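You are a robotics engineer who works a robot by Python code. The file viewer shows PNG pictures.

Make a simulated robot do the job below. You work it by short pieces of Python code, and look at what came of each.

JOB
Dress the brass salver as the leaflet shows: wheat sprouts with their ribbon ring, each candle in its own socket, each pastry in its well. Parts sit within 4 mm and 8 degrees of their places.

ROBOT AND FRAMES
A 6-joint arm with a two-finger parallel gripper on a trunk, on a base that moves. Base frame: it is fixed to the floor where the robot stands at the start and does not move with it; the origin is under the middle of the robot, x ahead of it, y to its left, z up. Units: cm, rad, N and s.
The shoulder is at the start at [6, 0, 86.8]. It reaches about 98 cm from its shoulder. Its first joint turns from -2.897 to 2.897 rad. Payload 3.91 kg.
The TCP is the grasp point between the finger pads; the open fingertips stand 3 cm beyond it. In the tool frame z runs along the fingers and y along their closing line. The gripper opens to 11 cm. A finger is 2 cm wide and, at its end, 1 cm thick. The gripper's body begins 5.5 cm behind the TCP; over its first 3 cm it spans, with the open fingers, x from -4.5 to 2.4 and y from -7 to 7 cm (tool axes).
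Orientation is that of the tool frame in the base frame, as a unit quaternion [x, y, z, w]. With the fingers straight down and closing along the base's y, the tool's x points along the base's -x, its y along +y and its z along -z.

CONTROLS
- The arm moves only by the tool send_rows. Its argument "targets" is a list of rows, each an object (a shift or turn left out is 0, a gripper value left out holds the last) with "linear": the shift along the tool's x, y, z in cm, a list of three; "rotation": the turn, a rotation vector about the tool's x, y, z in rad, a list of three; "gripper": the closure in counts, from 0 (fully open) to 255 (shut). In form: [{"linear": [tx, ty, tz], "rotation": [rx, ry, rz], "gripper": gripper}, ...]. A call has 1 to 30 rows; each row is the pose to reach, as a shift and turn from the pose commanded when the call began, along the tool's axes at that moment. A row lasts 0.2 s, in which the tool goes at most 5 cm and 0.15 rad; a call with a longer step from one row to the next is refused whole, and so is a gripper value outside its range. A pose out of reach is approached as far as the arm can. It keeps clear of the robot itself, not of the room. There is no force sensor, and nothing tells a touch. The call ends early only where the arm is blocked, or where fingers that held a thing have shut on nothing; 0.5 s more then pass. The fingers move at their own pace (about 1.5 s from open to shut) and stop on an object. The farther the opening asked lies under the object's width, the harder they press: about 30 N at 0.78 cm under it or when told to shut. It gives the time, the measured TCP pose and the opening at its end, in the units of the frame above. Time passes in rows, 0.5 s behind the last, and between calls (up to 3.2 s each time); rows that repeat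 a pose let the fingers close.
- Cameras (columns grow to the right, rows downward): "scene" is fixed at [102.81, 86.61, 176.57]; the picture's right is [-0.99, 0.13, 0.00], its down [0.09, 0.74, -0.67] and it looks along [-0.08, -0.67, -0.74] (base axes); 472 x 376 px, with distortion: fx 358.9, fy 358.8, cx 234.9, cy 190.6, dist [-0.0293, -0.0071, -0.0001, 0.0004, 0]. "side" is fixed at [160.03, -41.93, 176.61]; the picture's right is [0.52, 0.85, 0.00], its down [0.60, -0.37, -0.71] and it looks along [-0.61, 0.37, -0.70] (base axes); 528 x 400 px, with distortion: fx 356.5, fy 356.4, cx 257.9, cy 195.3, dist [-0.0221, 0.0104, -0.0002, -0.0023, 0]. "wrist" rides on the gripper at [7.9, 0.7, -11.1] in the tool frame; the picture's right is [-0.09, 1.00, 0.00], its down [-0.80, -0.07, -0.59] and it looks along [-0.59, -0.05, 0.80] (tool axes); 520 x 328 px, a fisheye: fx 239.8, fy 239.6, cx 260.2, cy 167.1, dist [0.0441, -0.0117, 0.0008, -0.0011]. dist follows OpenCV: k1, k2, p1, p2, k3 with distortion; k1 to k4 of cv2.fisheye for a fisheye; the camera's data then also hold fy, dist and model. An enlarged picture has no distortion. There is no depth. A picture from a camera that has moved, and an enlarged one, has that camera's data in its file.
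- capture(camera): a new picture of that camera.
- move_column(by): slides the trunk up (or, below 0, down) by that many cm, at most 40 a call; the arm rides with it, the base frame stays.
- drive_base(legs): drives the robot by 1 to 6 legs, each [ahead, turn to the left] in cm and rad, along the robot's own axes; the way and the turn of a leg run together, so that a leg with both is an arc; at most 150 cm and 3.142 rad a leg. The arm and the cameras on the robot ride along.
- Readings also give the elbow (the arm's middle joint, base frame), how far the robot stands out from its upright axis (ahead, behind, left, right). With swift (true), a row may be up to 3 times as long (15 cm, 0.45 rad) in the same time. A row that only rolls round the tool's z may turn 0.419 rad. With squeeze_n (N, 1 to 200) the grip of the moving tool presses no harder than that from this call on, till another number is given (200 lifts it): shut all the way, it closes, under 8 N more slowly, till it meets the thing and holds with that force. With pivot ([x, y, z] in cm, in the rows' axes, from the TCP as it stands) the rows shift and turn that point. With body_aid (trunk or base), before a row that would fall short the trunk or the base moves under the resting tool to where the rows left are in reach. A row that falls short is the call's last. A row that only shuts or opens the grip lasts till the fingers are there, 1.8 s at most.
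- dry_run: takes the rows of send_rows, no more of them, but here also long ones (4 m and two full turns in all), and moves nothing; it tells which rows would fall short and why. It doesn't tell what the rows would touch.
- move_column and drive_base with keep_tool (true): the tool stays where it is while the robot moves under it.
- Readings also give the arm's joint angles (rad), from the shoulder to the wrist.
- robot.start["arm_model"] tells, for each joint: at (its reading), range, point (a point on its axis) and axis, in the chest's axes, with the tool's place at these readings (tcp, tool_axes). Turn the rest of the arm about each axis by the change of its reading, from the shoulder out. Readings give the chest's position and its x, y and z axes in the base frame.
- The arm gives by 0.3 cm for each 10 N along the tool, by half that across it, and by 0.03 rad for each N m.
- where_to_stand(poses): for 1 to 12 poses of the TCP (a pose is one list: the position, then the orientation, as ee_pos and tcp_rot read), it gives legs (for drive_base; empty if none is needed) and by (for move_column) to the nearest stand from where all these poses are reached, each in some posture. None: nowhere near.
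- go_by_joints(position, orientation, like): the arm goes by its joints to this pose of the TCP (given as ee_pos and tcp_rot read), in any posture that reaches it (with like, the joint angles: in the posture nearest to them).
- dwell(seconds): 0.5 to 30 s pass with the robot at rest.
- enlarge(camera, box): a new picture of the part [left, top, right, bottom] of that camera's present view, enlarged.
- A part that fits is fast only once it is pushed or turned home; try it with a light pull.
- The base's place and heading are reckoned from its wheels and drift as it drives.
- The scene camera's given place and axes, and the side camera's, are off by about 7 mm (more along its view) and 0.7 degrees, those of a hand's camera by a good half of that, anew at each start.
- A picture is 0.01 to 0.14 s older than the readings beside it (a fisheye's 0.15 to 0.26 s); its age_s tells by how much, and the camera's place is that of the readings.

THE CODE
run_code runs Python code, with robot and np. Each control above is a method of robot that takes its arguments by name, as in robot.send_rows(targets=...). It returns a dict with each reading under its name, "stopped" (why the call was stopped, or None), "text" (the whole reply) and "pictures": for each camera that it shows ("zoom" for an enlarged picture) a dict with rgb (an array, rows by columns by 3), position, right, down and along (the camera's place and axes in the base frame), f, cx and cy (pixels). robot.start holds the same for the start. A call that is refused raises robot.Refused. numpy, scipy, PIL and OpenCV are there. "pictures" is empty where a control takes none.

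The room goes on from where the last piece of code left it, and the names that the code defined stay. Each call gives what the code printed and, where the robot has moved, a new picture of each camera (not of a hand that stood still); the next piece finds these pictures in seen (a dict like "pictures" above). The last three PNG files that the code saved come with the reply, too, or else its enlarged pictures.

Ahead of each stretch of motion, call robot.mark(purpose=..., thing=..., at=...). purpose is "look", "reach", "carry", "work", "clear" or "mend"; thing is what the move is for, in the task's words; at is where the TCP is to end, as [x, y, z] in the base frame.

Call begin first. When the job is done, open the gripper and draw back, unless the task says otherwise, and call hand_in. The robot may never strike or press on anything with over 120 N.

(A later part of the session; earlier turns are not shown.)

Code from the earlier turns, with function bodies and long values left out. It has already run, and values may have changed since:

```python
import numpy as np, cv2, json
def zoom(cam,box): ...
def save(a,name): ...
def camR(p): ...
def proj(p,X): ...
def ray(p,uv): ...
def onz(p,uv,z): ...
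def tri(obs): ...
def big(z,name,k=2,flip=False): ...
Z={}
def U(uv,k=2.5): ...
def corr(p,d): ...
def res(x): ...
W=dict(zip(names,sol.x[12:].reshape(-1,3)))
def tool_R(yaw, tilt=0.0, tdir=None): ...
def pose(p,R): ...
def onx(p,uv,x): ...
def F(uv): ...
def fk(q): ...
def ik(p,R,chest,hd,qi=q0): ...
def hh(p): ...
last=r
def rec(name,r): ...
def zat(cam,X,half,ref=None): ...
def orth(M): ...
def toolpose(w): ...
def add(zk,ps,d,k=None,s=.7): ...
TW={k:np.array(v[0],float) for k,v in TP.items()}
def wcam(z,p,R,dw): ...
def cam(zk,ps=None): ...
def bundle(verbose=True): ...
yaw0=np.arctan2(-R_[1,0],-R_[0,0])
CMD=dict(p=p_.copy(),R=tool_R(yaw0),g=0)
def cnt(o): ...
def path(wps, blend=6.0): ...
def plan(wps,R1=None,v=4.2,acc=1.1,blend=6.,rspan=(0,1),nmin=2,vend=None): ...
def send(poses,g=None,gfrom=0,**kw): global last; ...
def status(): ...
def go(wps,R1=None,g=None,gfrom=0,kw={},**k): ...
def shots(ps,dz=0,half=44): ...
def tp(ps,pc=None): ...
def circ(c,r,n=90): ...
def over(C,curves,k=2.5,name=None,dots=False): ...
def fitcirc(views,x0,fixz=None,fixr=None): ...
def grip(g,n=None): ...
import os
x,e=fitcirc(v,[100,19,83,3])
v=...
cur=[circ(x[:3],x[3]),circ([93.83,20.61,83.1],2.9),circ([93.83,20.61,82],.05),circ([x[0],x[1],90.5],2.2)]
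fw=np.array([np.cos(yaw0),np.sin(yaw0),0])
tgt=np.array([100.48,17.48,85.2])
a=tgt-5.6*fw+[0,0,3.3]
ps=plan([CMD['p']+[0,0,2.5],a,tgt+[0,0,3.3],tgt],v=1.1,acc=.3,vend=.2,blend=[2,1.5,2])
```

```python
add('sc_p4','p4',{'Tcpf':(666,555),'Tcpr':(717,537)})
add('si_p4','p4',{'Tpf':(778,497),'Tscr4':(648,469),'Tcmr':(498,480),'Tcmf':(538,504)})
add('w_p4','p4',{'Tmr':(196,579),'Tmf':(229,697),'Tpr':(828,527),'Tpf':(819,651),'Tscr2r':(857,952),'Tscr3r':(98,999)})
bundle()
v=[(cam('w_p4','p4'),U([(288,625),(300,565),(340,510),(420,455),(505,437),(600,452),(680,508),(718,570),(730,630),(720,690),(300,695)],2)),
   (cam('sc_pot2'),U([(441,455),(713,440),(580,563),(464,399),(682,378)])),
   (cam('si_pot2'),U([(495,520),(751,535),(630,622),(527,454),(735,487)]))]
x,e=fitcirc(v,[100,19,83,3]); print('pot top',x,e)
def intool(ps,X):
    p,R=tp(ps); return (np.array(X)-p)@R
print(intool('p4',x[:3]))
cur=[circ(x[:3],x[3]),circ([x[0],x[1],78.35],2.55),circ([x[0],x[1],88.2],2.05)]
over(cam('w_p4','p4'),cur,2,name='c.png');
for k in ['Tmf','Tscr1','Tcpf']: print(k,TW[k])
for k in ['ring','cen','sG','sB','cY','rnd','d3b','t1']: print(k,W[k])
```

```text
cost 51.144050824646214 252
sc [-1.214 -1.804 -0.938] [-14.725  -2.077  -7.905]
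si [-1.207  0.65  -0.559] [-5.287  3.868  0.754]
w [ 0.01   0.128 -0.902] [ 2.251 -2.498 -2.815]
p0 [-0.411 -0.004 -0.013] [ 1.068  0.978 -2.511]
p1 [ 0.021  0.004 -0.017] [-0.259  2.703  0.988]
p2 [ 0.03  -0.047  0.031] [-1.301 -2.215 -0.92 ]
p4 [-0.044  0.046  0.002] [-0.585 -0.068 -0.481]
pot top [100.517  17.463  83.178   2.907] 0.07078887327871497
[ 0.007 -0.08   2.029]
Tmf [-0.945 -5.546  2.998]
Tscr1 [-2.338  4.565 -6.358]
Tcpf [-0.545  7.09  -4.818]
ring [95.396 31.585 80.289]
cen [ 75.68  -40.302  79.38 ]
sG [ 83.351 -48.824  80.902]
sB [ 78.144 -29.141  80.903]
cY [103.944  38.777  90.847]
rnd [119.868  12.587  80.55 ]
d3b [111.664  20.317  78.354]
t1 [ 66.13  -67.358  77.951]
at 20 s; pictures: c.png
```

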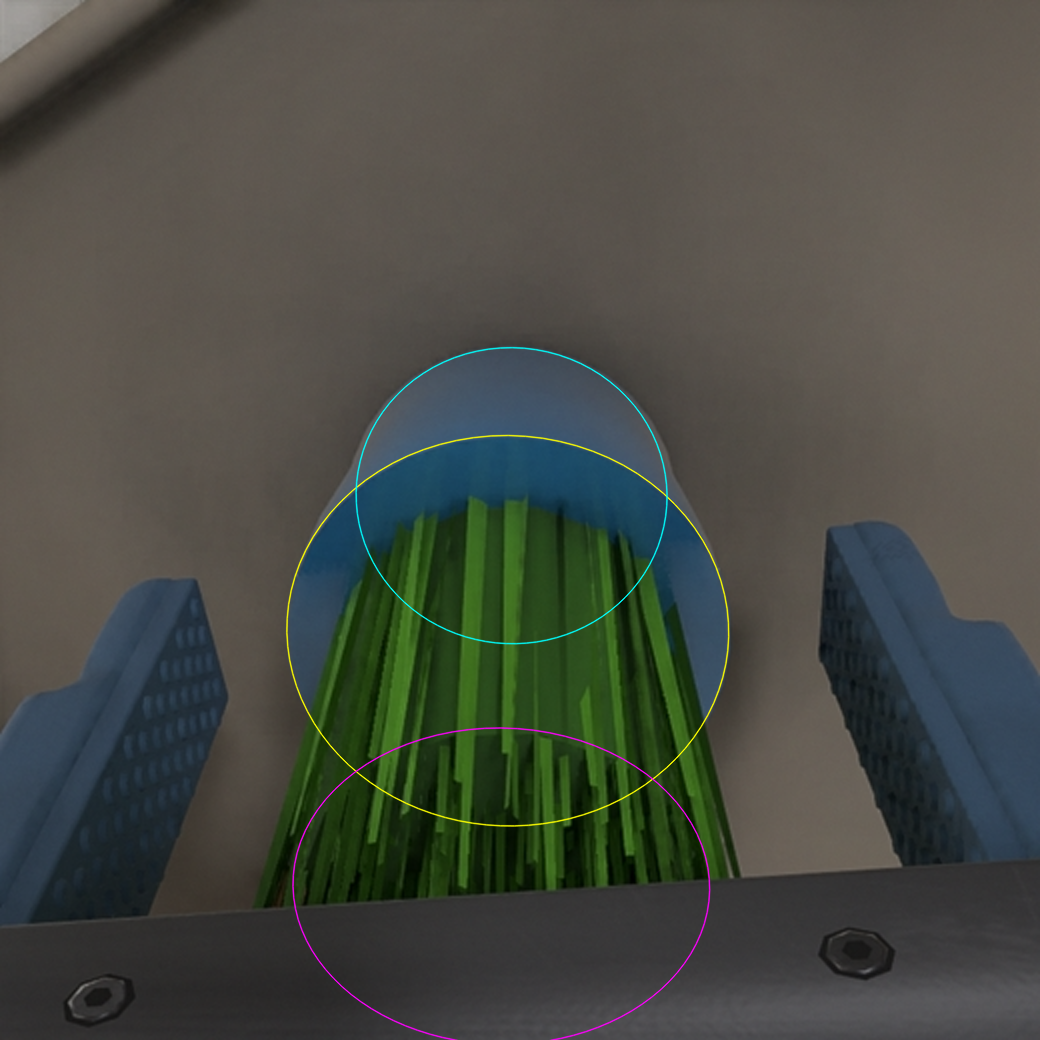

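```python
grip(cnt(5.3),7)
rec('p5',last); shots('p5',0)
Z['w_p5']=zoom('wrist',[170,40,350,200]); big(Z['w_p5'],'c.png',2)
```

```text
t 22.3 cmd [100.48  17.48  85.2 ] cam-cmd [ 0.12  0.09 -0.09] read-cmd [ 0.06  0.01 -0.01] rot mrad [-3.953  3.136  2.843] open 5.88 chest z 110.55 q [-0.019, 0.806, 0.0, 1.791, -0.003, 0.548, 0.019]
p5 [100.54  17.49  85.19] cam in tool [  7.846   0.756 -11.002] [[-0.0862, 0.9962, 0.002], [-0.8004, -0.068, -0.5955], [-0.5932, -0.053, 0.8034]]
at 22 s; pictures: scene, wrist, side, a.png, b.png, c.png
```

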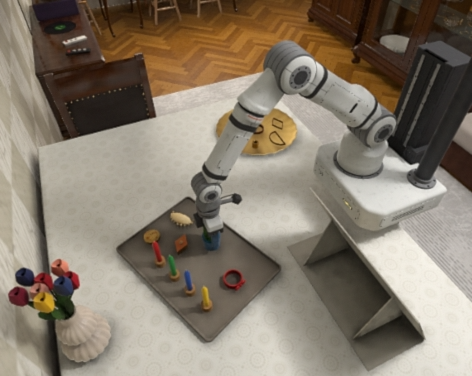

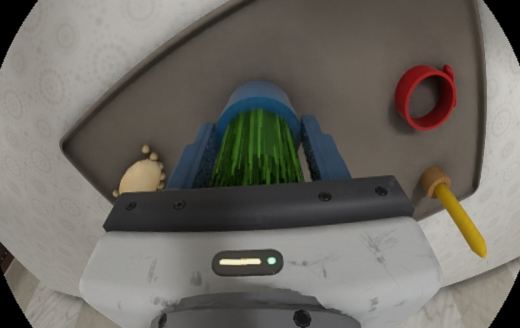

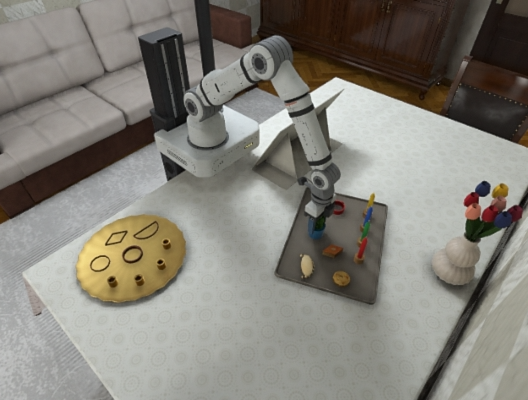

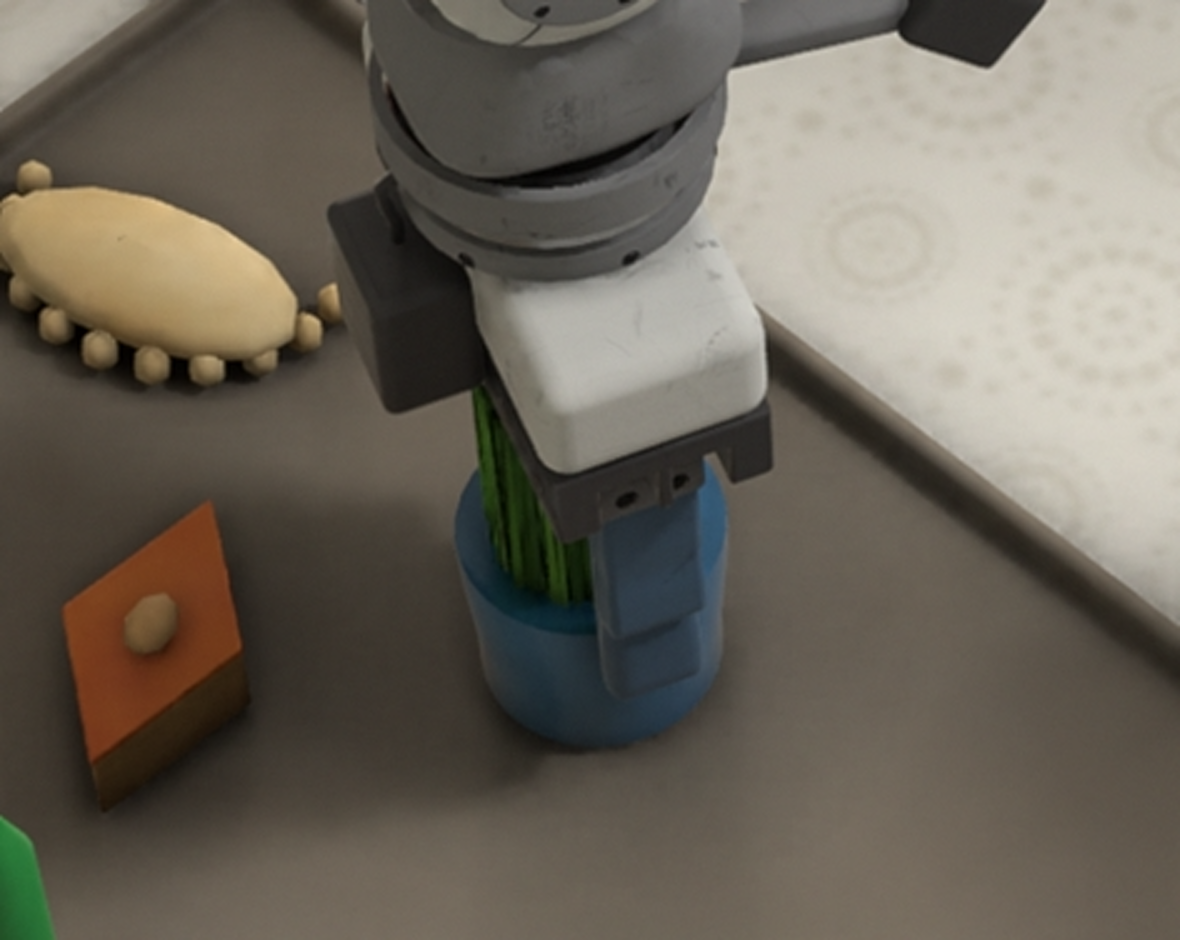

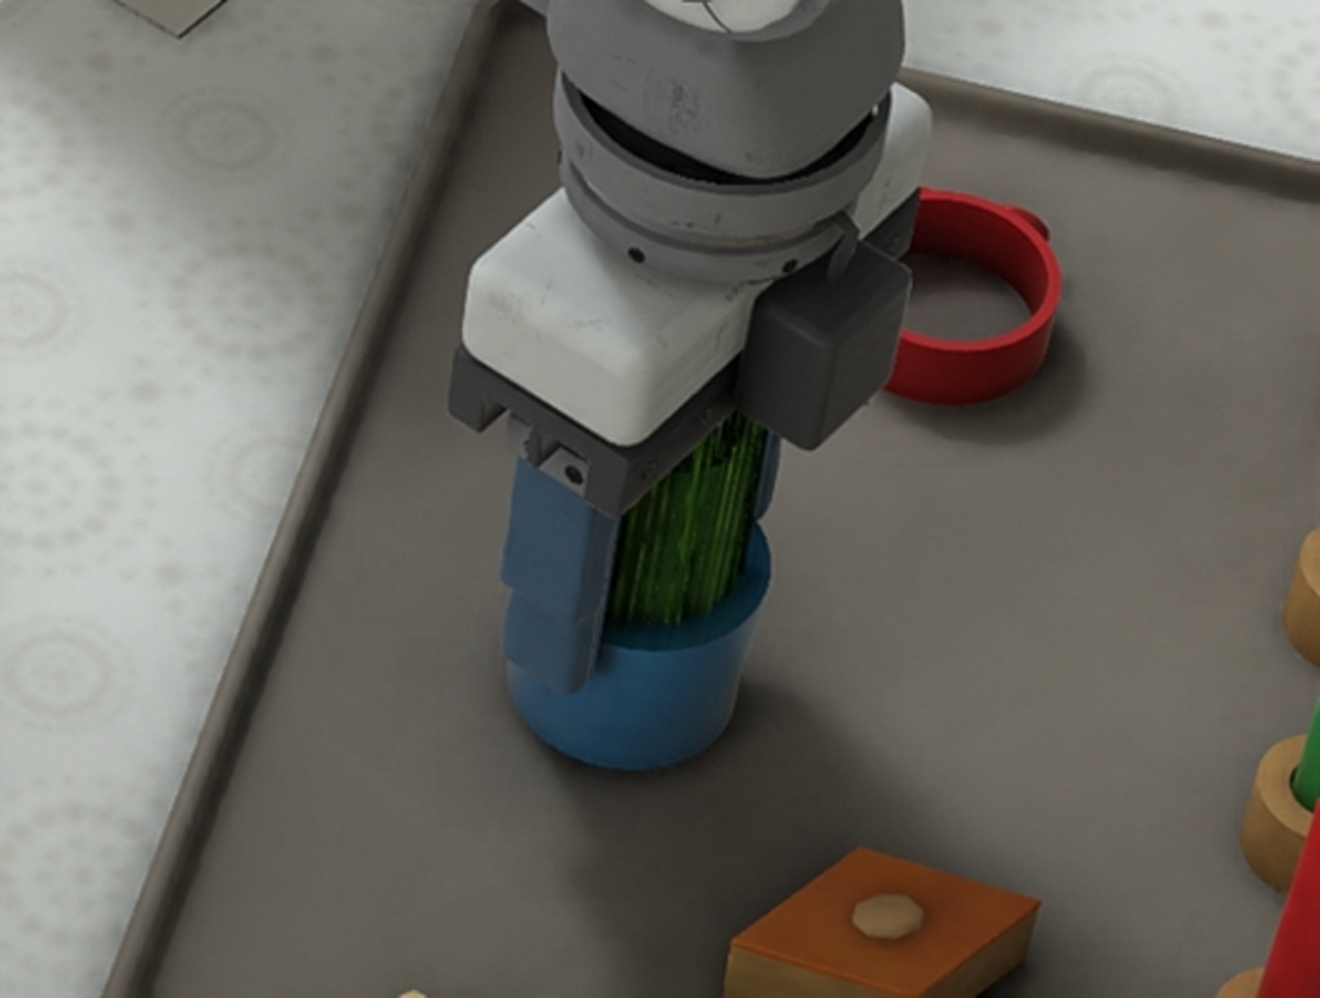

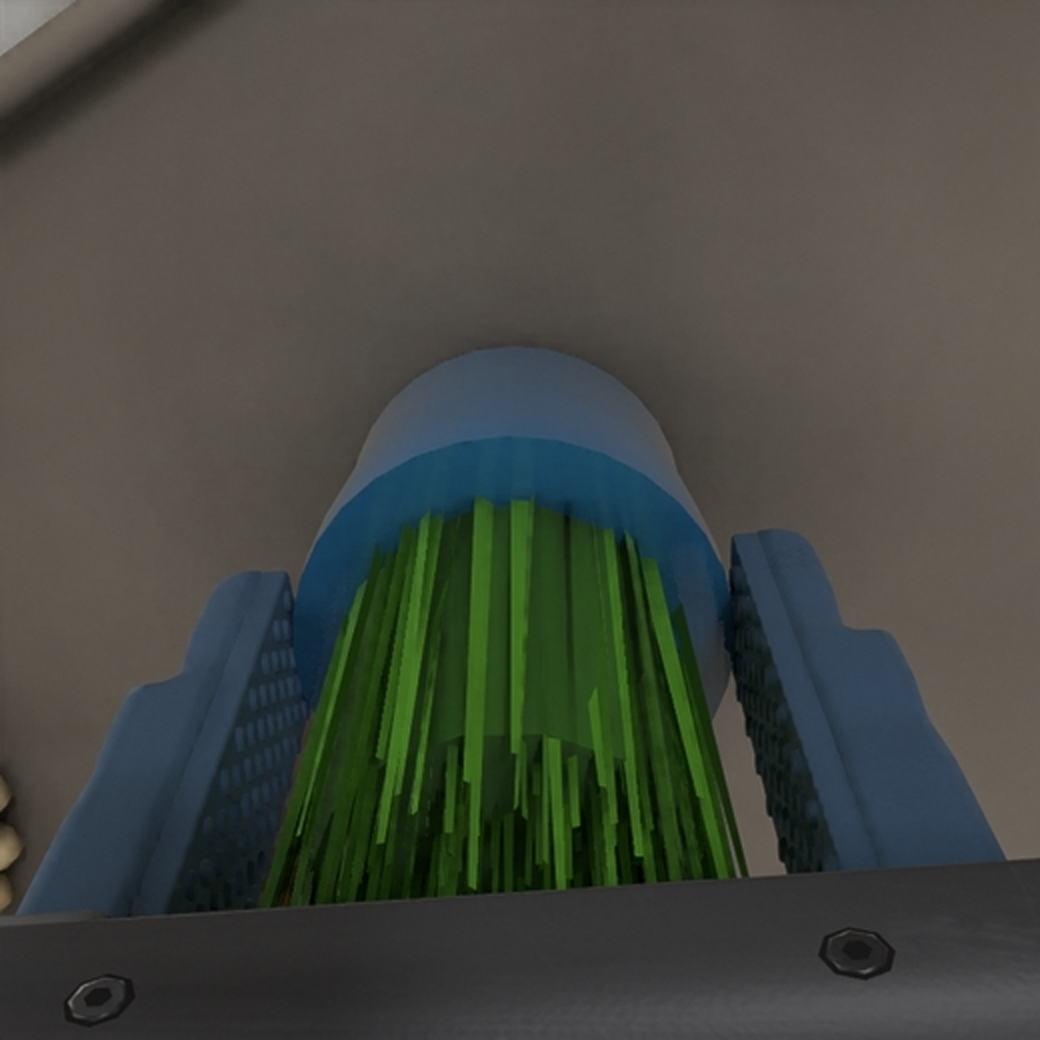

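```python
robot.mark(purpose='carry',thing='wheat sprouts',at=[75.68,-40.3,85.3])
go([CMD['p']+[-.3,-.7,4.5]],v=2,acc=.6)
rec('p6',last); shots('p6',-2)
Z['w_p6']=zoom('wrist',[170,40,350,200]); big(Z['w_p6'],'c.png',2)
```

```text
t 23.9 cmd [100.18  16.78  89.7 ] cam-cmd [ 0.076  0.105 -0.001] read-cmd [ 0.02 -0.01  0.13] rot mrad [-1.516  3.7    1.391] open 5.89 chest z 110.55 q [-0.007, 0.712, 0.0, 1.817, -0.002, 0.616, 0.009]
p6 [100.2   16.77  89.83] cam in tool [  7.841   0.775 -10.952] [[-0.0877, 0.9962, -0.0005], [-0.8003, -0.0707, -0.5954], [-0.5932, -0.0518, 0.8034]]
at 24 s; pictures: scene, wrist, side, a.png, b.png, c.png
```

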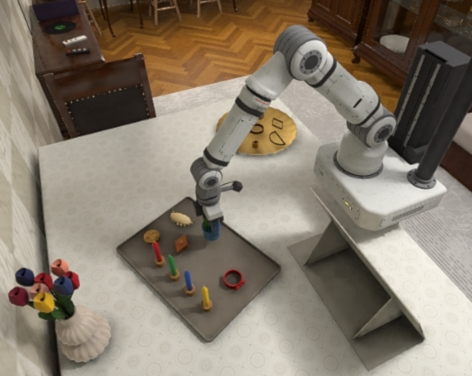

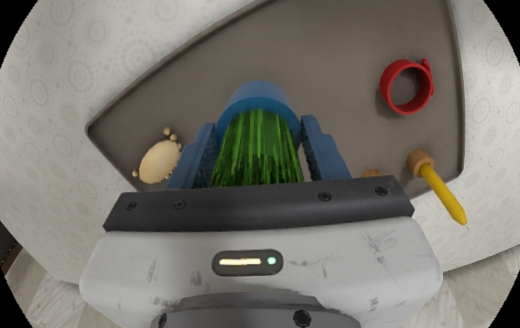

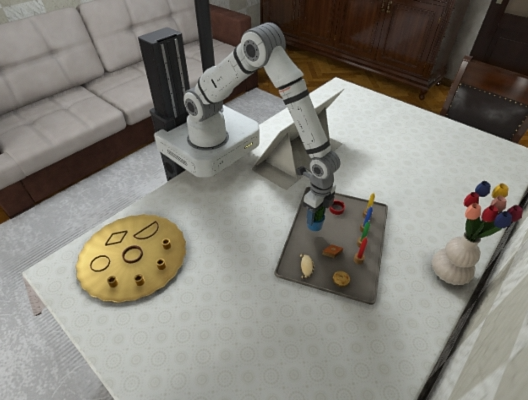

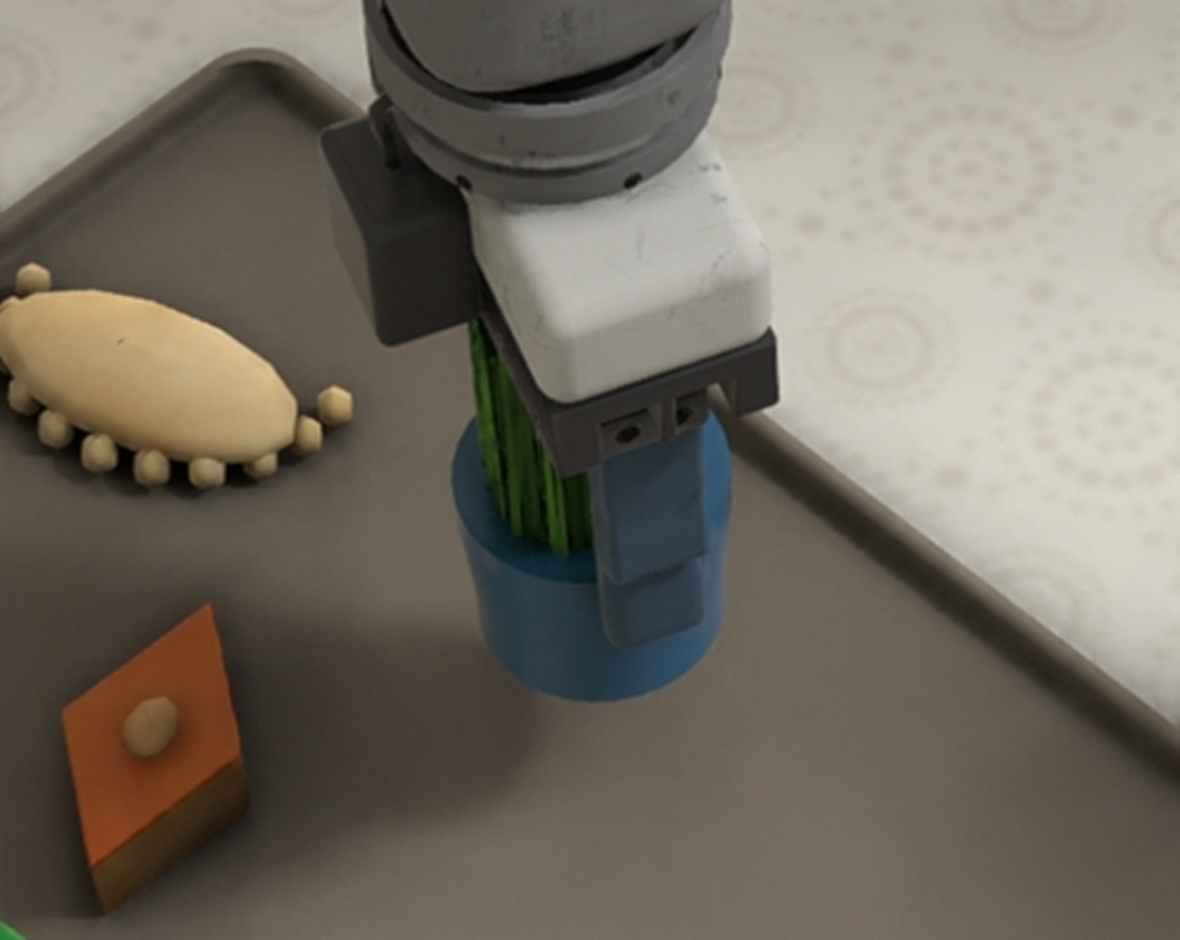

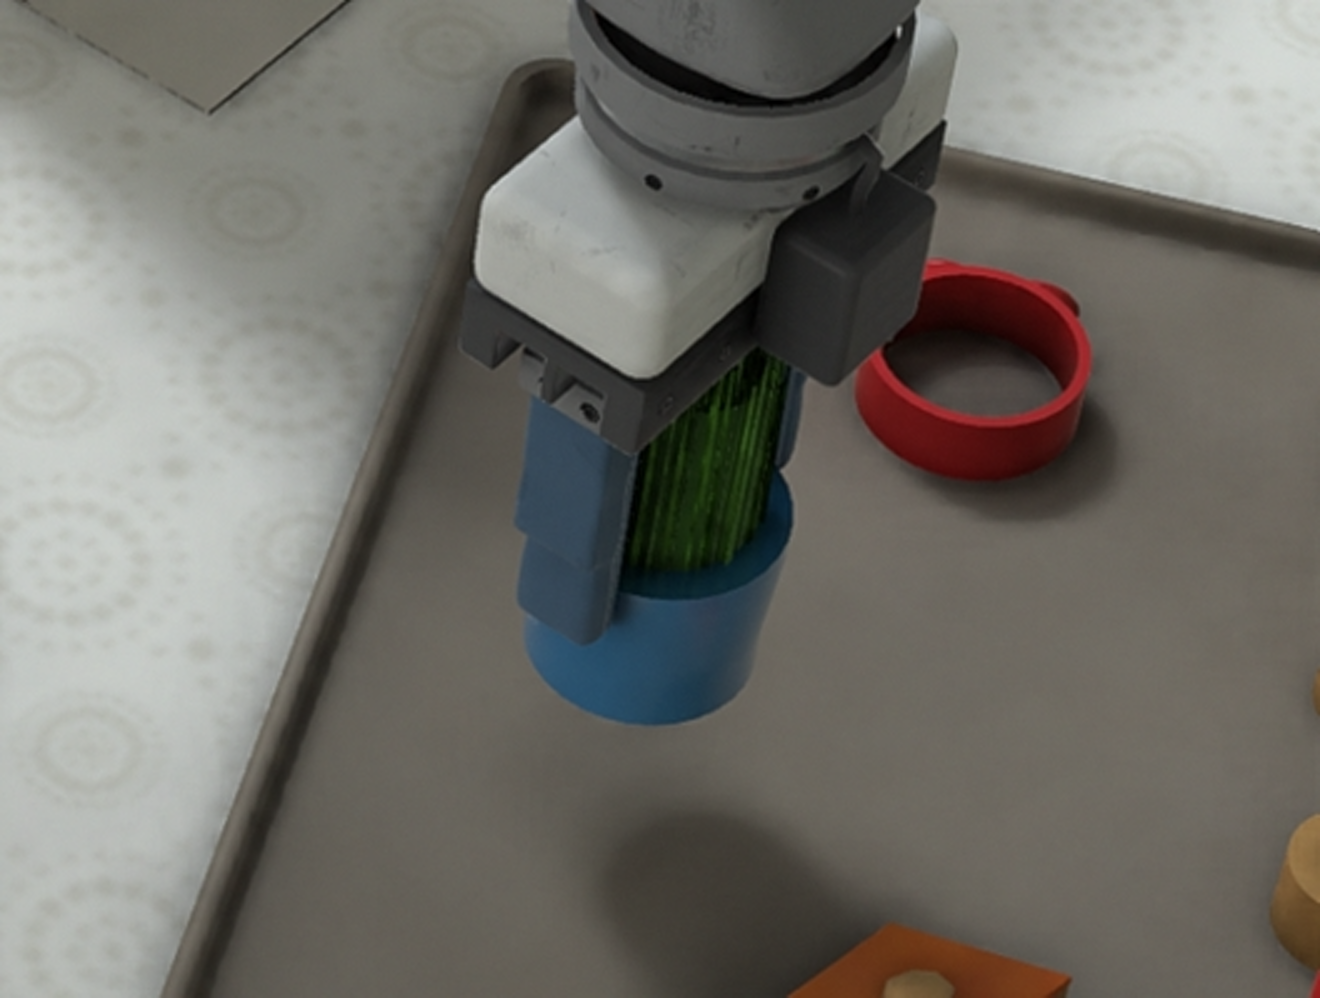

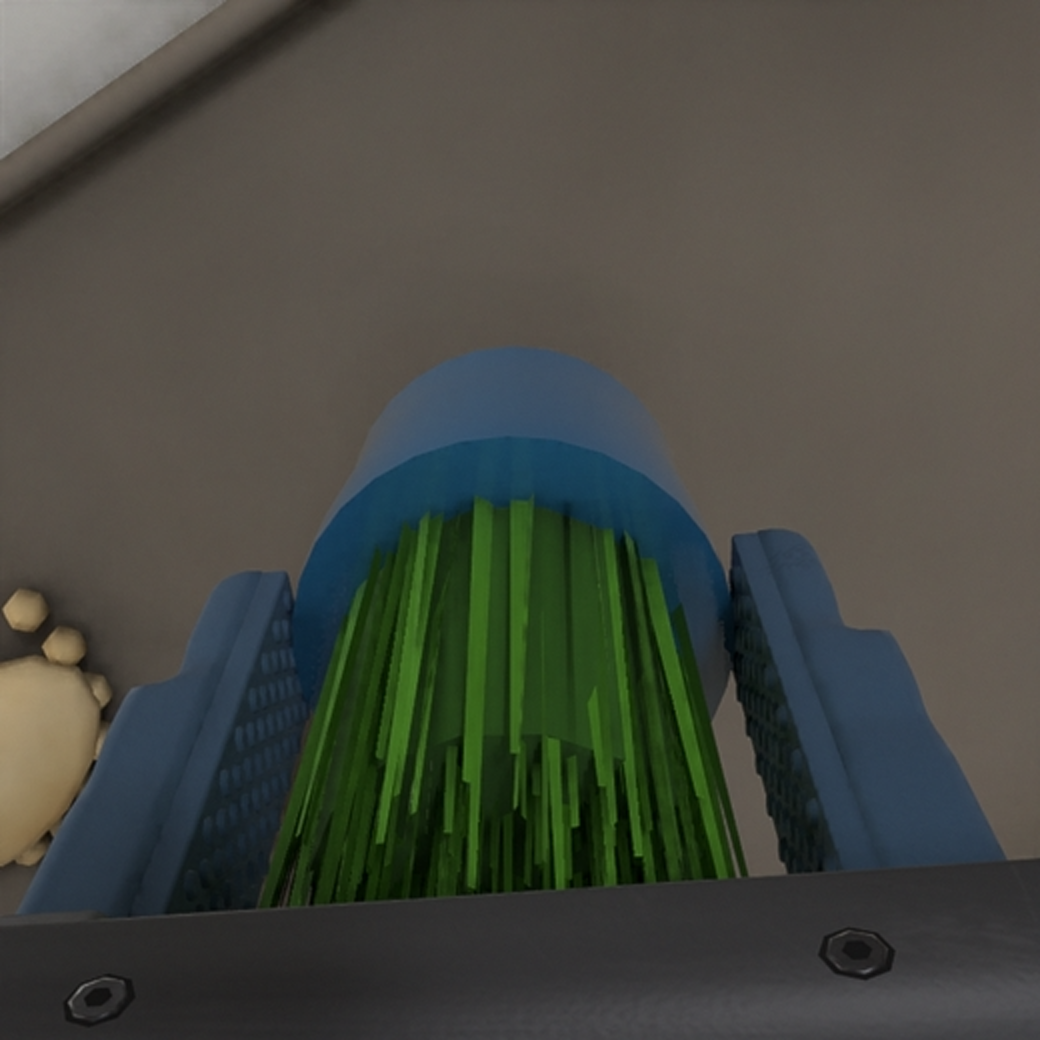

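```python
go([[98,11.5,92],[75.68,-40.3,92],[75.68,-40.3,87.4]],v=4,acc=.8,vend=.5,blend=[5,4])
rec('p7',last); shots('p7',-3)
Z['w_p7']=zoom('wrist',[165,5,355,195]); big(Z['w_p7'],'c.png',2)
```

```text
t 28.9 cmd [ 75.68 -40.3   87.4 ] cam-cmd [-0.136  0.091 -0.082] read-cmd [-0.07  0.04 -0.06] rot mrad [-1.625  3.771  2.2  ] open 5.89 chest z 110.55 q [1.279, 0.709, 0.0, 1.929, -0.01, 0.506, -1.271]
p7 [ 75.61 -40.26  87.34] cam in tool [  7.976   0.739 -11.062] [[-0.0869, 0.9963, -0.0004], [-0.8004, -0.07, -0.5953], [-0.5932, -0.0514, 0.8035]]
at 29 s; pictures: scene, wrist, side, a.png, b.png, c.png
```

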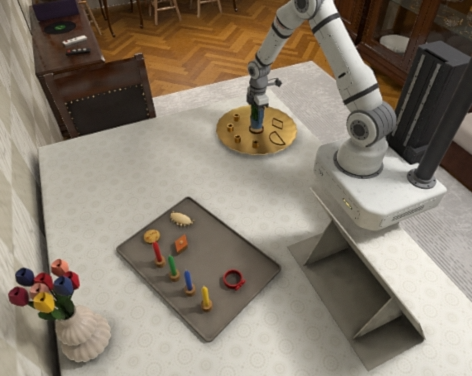

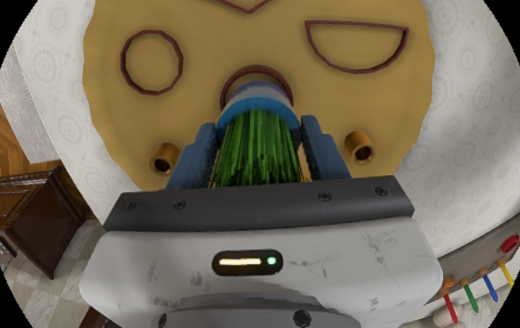

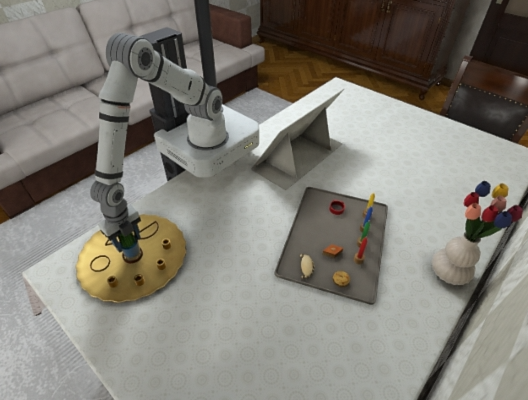

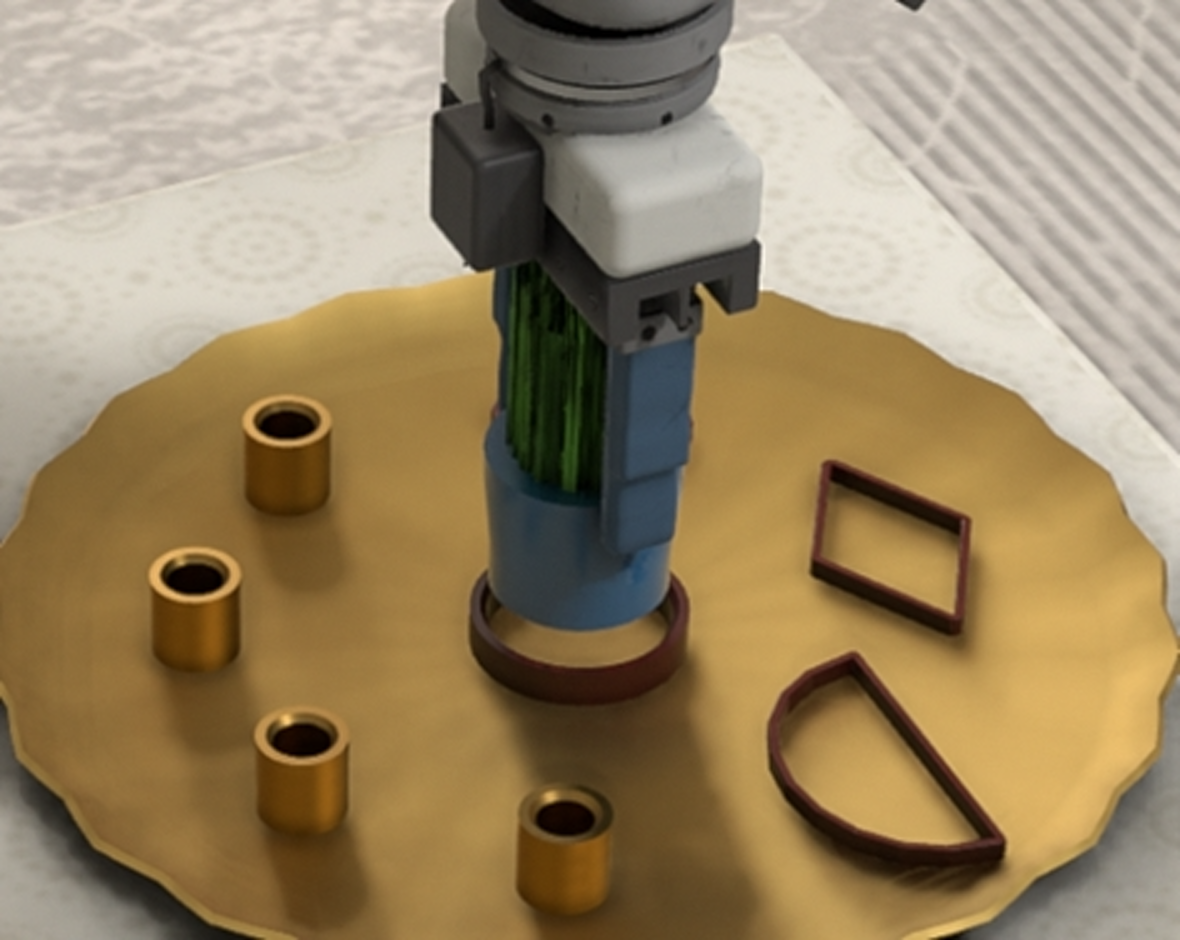

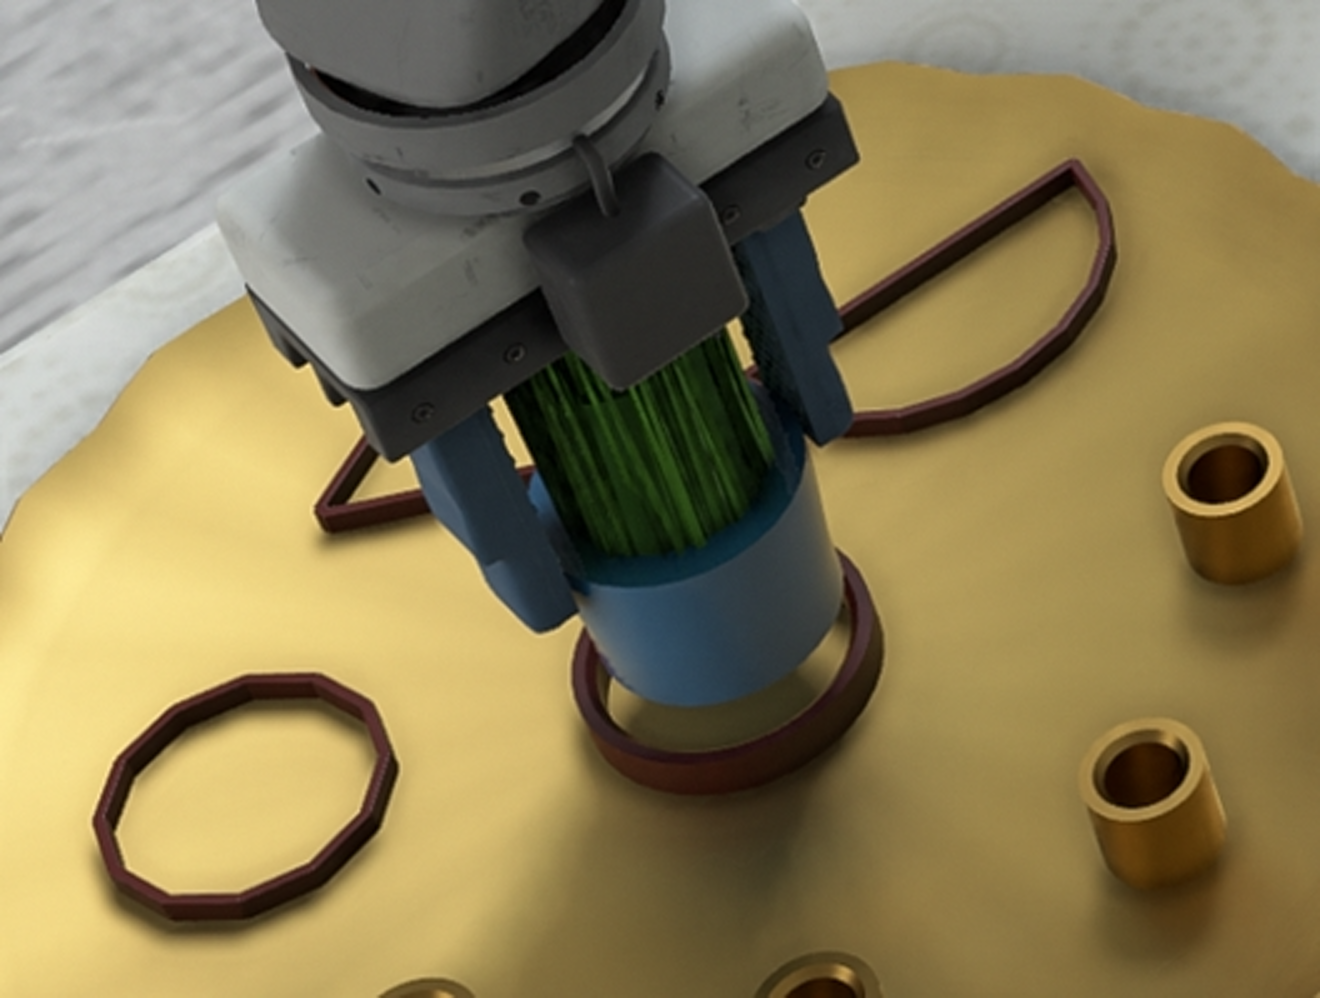

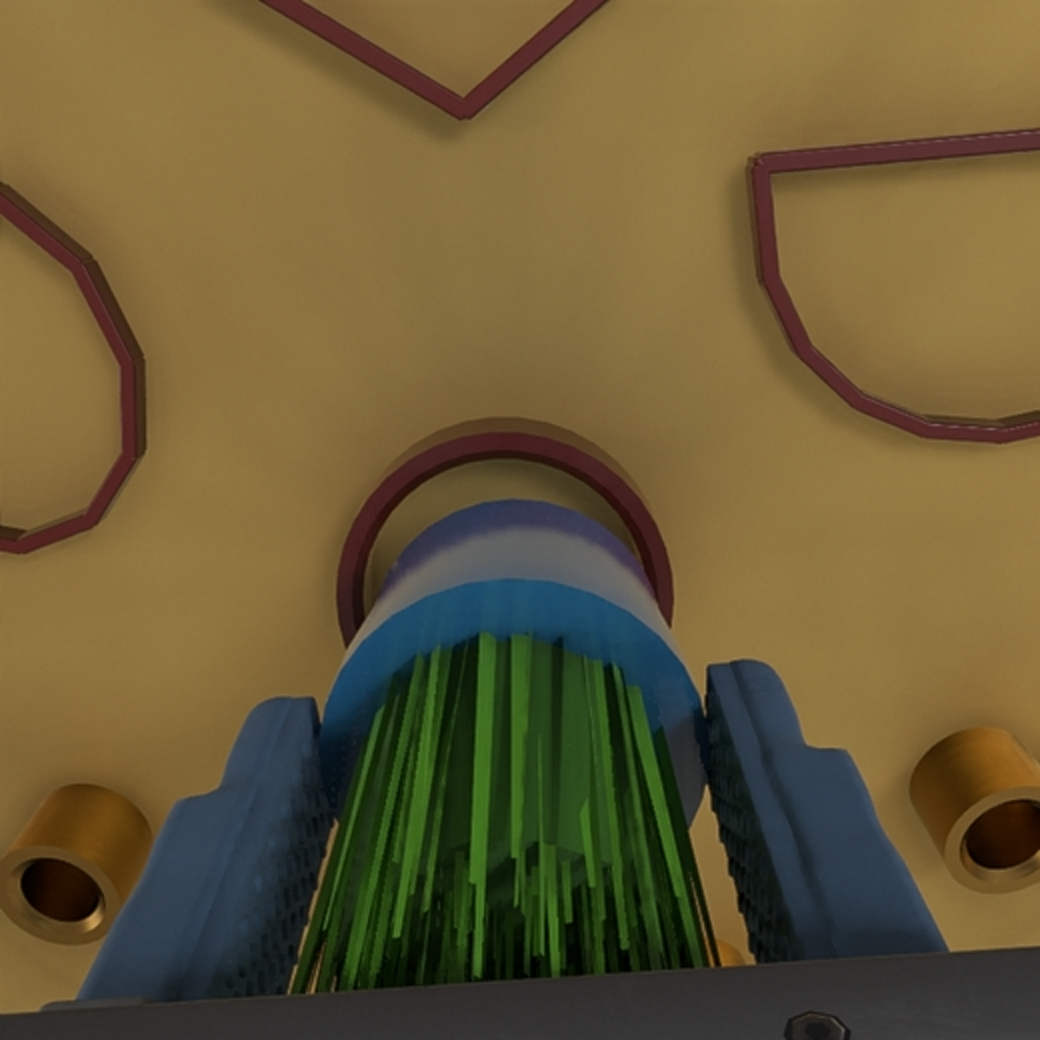

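```python
add('sc_p7','p7',{'Tcpf':(649,332)})
add('si_p7','p7',{'Tscr1':(816,159),'Tscr2':(730,214),'Tscr3':(514,353),'Tscr4':(424,412),'Tpf':(819,446)})
add('w_p7','p7',{'wd4':(465,109),'wD1':(761,163),'Tmr':(315,698),'Tpr':(709,665)},s=1)
Z['w_p7_L']=zoom('wrist',[112,20,200,185]); big(Z['w_p7_L'],'a.png',2)
Z['w_p7_R']=zoom('wrist',[296,10,418,170]); big(Z['w_p7_R'],'b.png',2)
```

```text
at 29 s; pictures: a.png, b.png
```

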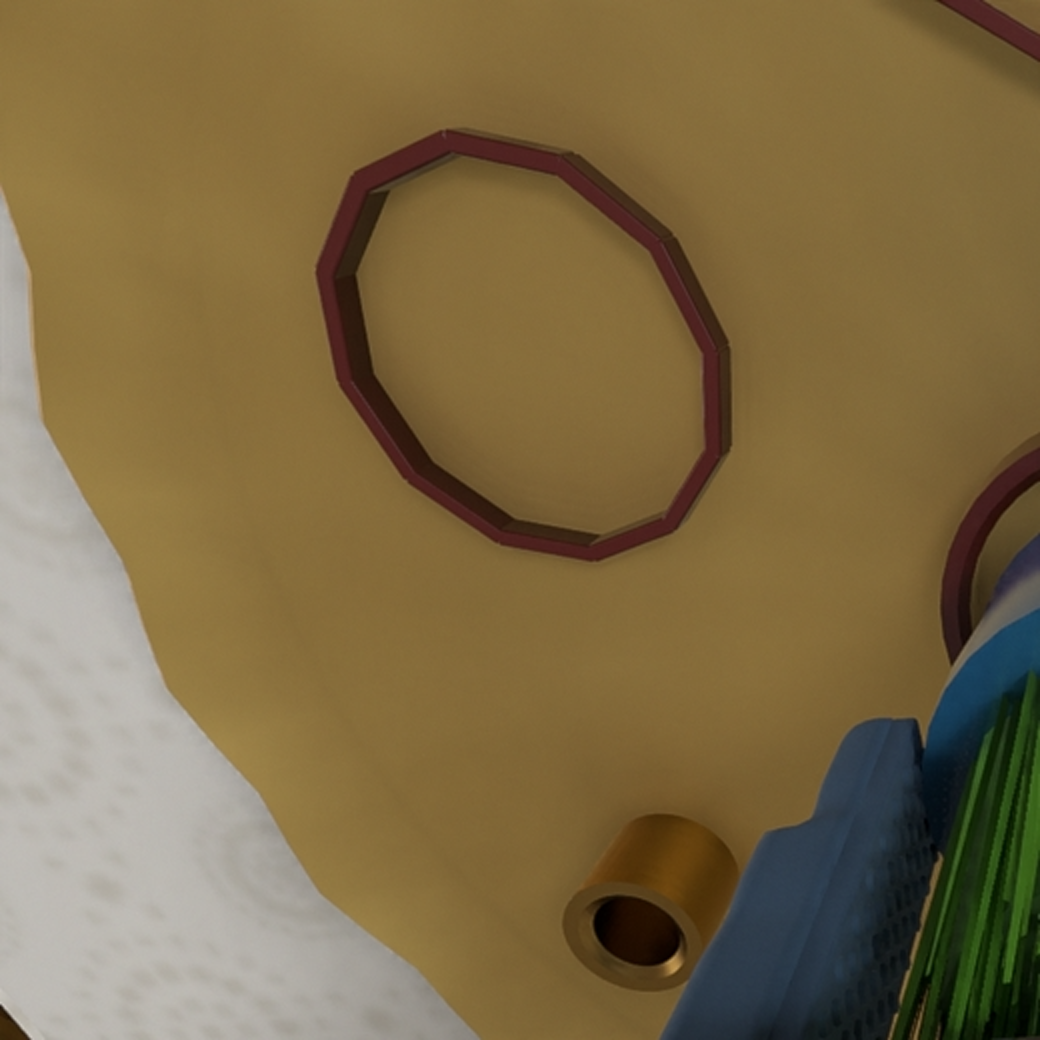

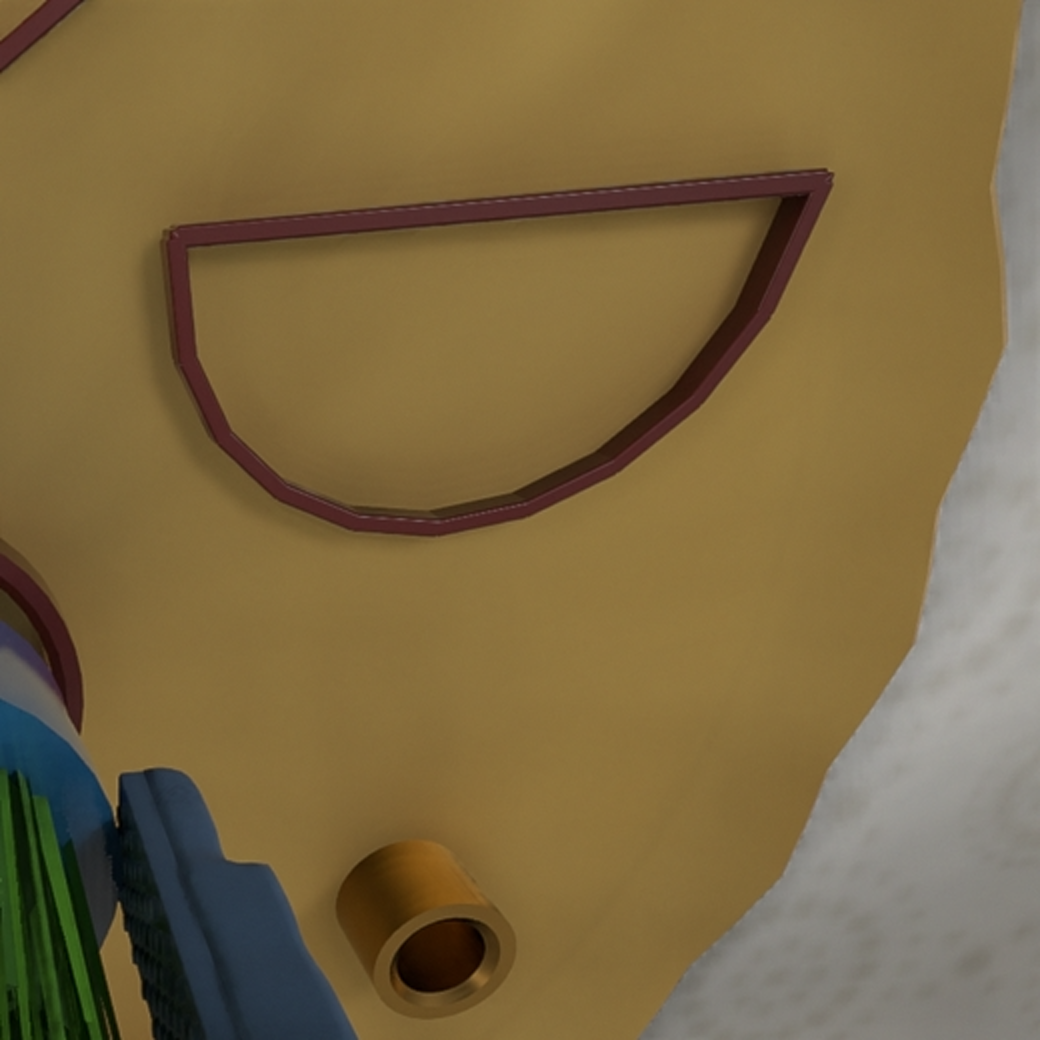

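```python
add('w_p7_L','p7',{'sG':(633,937)},s=1); add('w_p7_R','p7',{'sB':(444,962),'wD1':(179,238),'wD2':(819,182)},s=1)
bundle()
for k in ['cen','sG','sY','sR','sB','wR','wD1','wD2','wd1','wd2','wd3','wd4','t1','ring','cY','d3b']: print(k,W[k])
print(tp('p7')[0], 'seat in tool',intool('p7',W['cen']))
wv=cam('w_p7','p7')
v=[(wv,U([(336,590),(350,535),(400,468),(500,432),(600,460),(655,520),(673,590)],2)),
   (cam('sc_sal'),U([(484,441),(679,440),(581,380),(581,502)])),(cam('si_sal'),U([(538,490),(700,366),(789,440),(630,565)]))]
seat,e=fitcirc(v,[75.7,-40.3,79.4,3.2]); print('seat top outer',seat,e)
v=[(wv,U([(420,439),(500,417),(580,432)],2)),(cam('sc_sal'),U([(581,527),(520,513),(640,514)])),(cam('si_sal'),U([(640,590),(580,577),(730,564)]))]
print('seat foot',fitcirc(v,[75.7,-40.3,78.4,3.2],fixr=seat[3]))
v=[(wv,U([(400,556),(450,514),(514,499),(580,514),(630,555)],2)),(cam('sc_p7'),U([(580,630),(520,616),(640,615),(495,593),(664,593)])),(cam('si_p7'),U([(690,705),(630,690),(770,683),(825,640)]))]
pb,e=fitcirc(v,[75.7,-40.3,80.5,2.6]); print('pot bottom',pb,e,intool('p7',pb[:3]))
over(wv,[circ(seat[:3],seat[3]),circ(pb[:3],pb[3]),circ([seat[0],seat[1],pb[2]],pb[3])],2,'c.png');
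```

```text
cost 63.64589737596166 280
sc [-1.099 -1.668 -0.707] [-14.291  -1.795  -9.216]
si [-1.085  0.441 -0.344] [-5.437  3.89  -0.016]
w [ 0.049  0.132 -0.967] [ 1.881 -2.646 -2.157]
p0 [-0.625 -0.025 -0.03 ] [ 1.181  1.027 -3.555]
p1 [-0.035 -0.029  0.039] [-0.147  2.906  0.383]
p2 [ 0.017 -0.046  0.009] [-1.061 -2.047 -1.192]
p4 [-0.039  0.031 -0.045] [-0.722 -0.134 -0.747]
p7 [0.064 0.047 0.029] [-0.343  1.991 -1.482]
cen [ 75.527 -40.459  79.279]
sG [ 83.171 -49.005  80.764]
sY [ 86.982 -41.701  80.776]
sR [ 84.898 -33.764  80.776]
sB [ 77.979 -29.275  80.769]
wR [ 73.306 -50.692  78.757]
wD1 [ 67.726 -37.654  78.752]
wD2 [ 65.384 -28.687  78.754]
wd1 [ 66.403 -47.151  78.757]
wd2 [ 62.852 -43.764  78.758]
wd3 [ 64.291 -38.983  78.755]
wd4 [ 67.879 -42.442  78.76 ]
t1 [ 65.909 -67.599  77.831]
ring [95.395 31.617 80.223]
cY [103.979  38.817  90.818]
d3b [111.697  20.304  78.283]
[ 75.641 -40.187  87.359] seat in tool [ 0.134 -0.228  8.081]
seat top outer [ 75.547 -40.418  79.328   3.29 ] 0.07036286292380112
seat foot (array([ 75.535, -40.483,  78.206,   3.29 ]), np.float64(0.0515248559080792))
pot bottom [ 75.695 -40.188  80.677   2.674] 0.04306631256952054 [-0.092 -0.013  6.681]
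at 29 s; pictures: c.png
```

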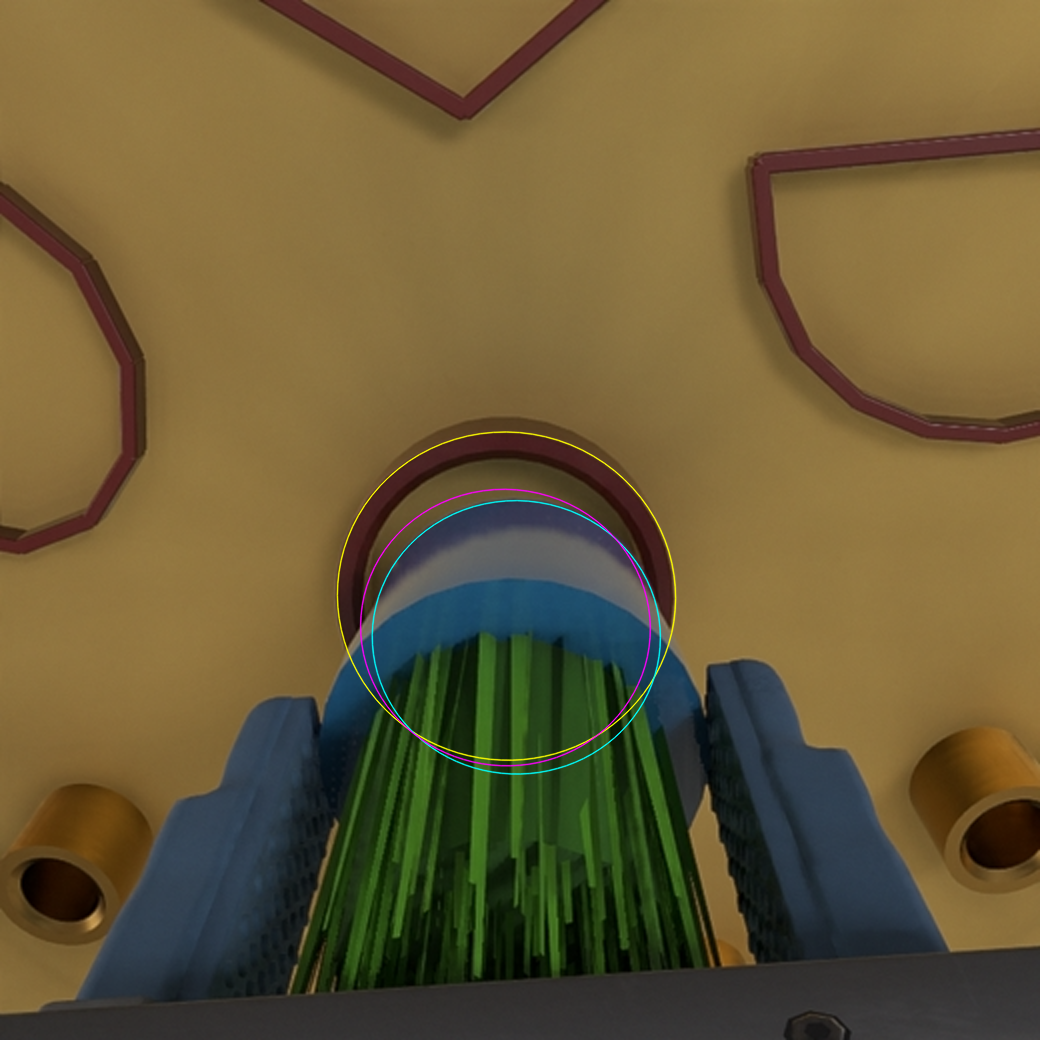

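```python
xy=CMD['p'][:2]+[-.14,-.245]
robot.mark(purpose='carry',thing='wheat sprouts',at=[*map(float,xy),85.1])
go([[*xy,86.7],[*xy,85.1]],v=.7,acc=.3,vend=.12,blend=.3)
rec('p8',last); Z['w_p8']=zoom('wrist',[170,40,350,200])
robot.mark(purpose='work',thing='wheat sprouts',at=[*map(float,xy),84.7])
go([[*xy,84.7]],v=.2,acc=.2,nmin=3)
rec('p9',last); shots('p9',-3)
Z['w_p9']=zoom('wrist',[170,40,350,200]); save(np.hstack([Z['w_p6']['rgb'],Z['w_p8']['rgb'],Z['w_p9']['rgb']]),'c.png')
```

```text
t 30.8 cmd [ 75.54  -40.545  85.1  ] cam-cmd [-0.031  0.105  0.054] read-cmd [-0.06   0.015  0.1  ] rot mrad [-2.908  4.139  2.627] open 5.89 chest z 110.55 q [1.283, 0.757, 0.0, 1.916, -0.012, 0.468, -1.274]
p8 [ 75.48 -40.53  85.2 ] cam in tool [  7.866   0.761 -11.042] [[-0.0865, 0.9963, 0.0008], [-0.8008, -0.069, -0.5949], [-0.5925, -0.052, 0.8038]]
t 31.6 cmd [ 75.54  -40.545  84.7  ] cam-cmd [-0.036  0.103  0.417] read-cmd [-0.06   0.005  0.45 ] rot mrad [-3.044  3.724  2.631] open 5.89 chest z 110.5 q [1.283, 0.761, 0.0, 1.915, -0.012, 0.466, -1.274]
p9 [ 75.48 -40.54  85.15] cam in tool [  7.873   0.773 -11.052] [[-0.0865, 0.9963, 0.001], [-0.8006, -0.0688, -0.5952], [-0.5929, -0.0522, 0.8036]]
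at 32 s; pictures: scene, wrist, side, a.png, b.png, c.png
```

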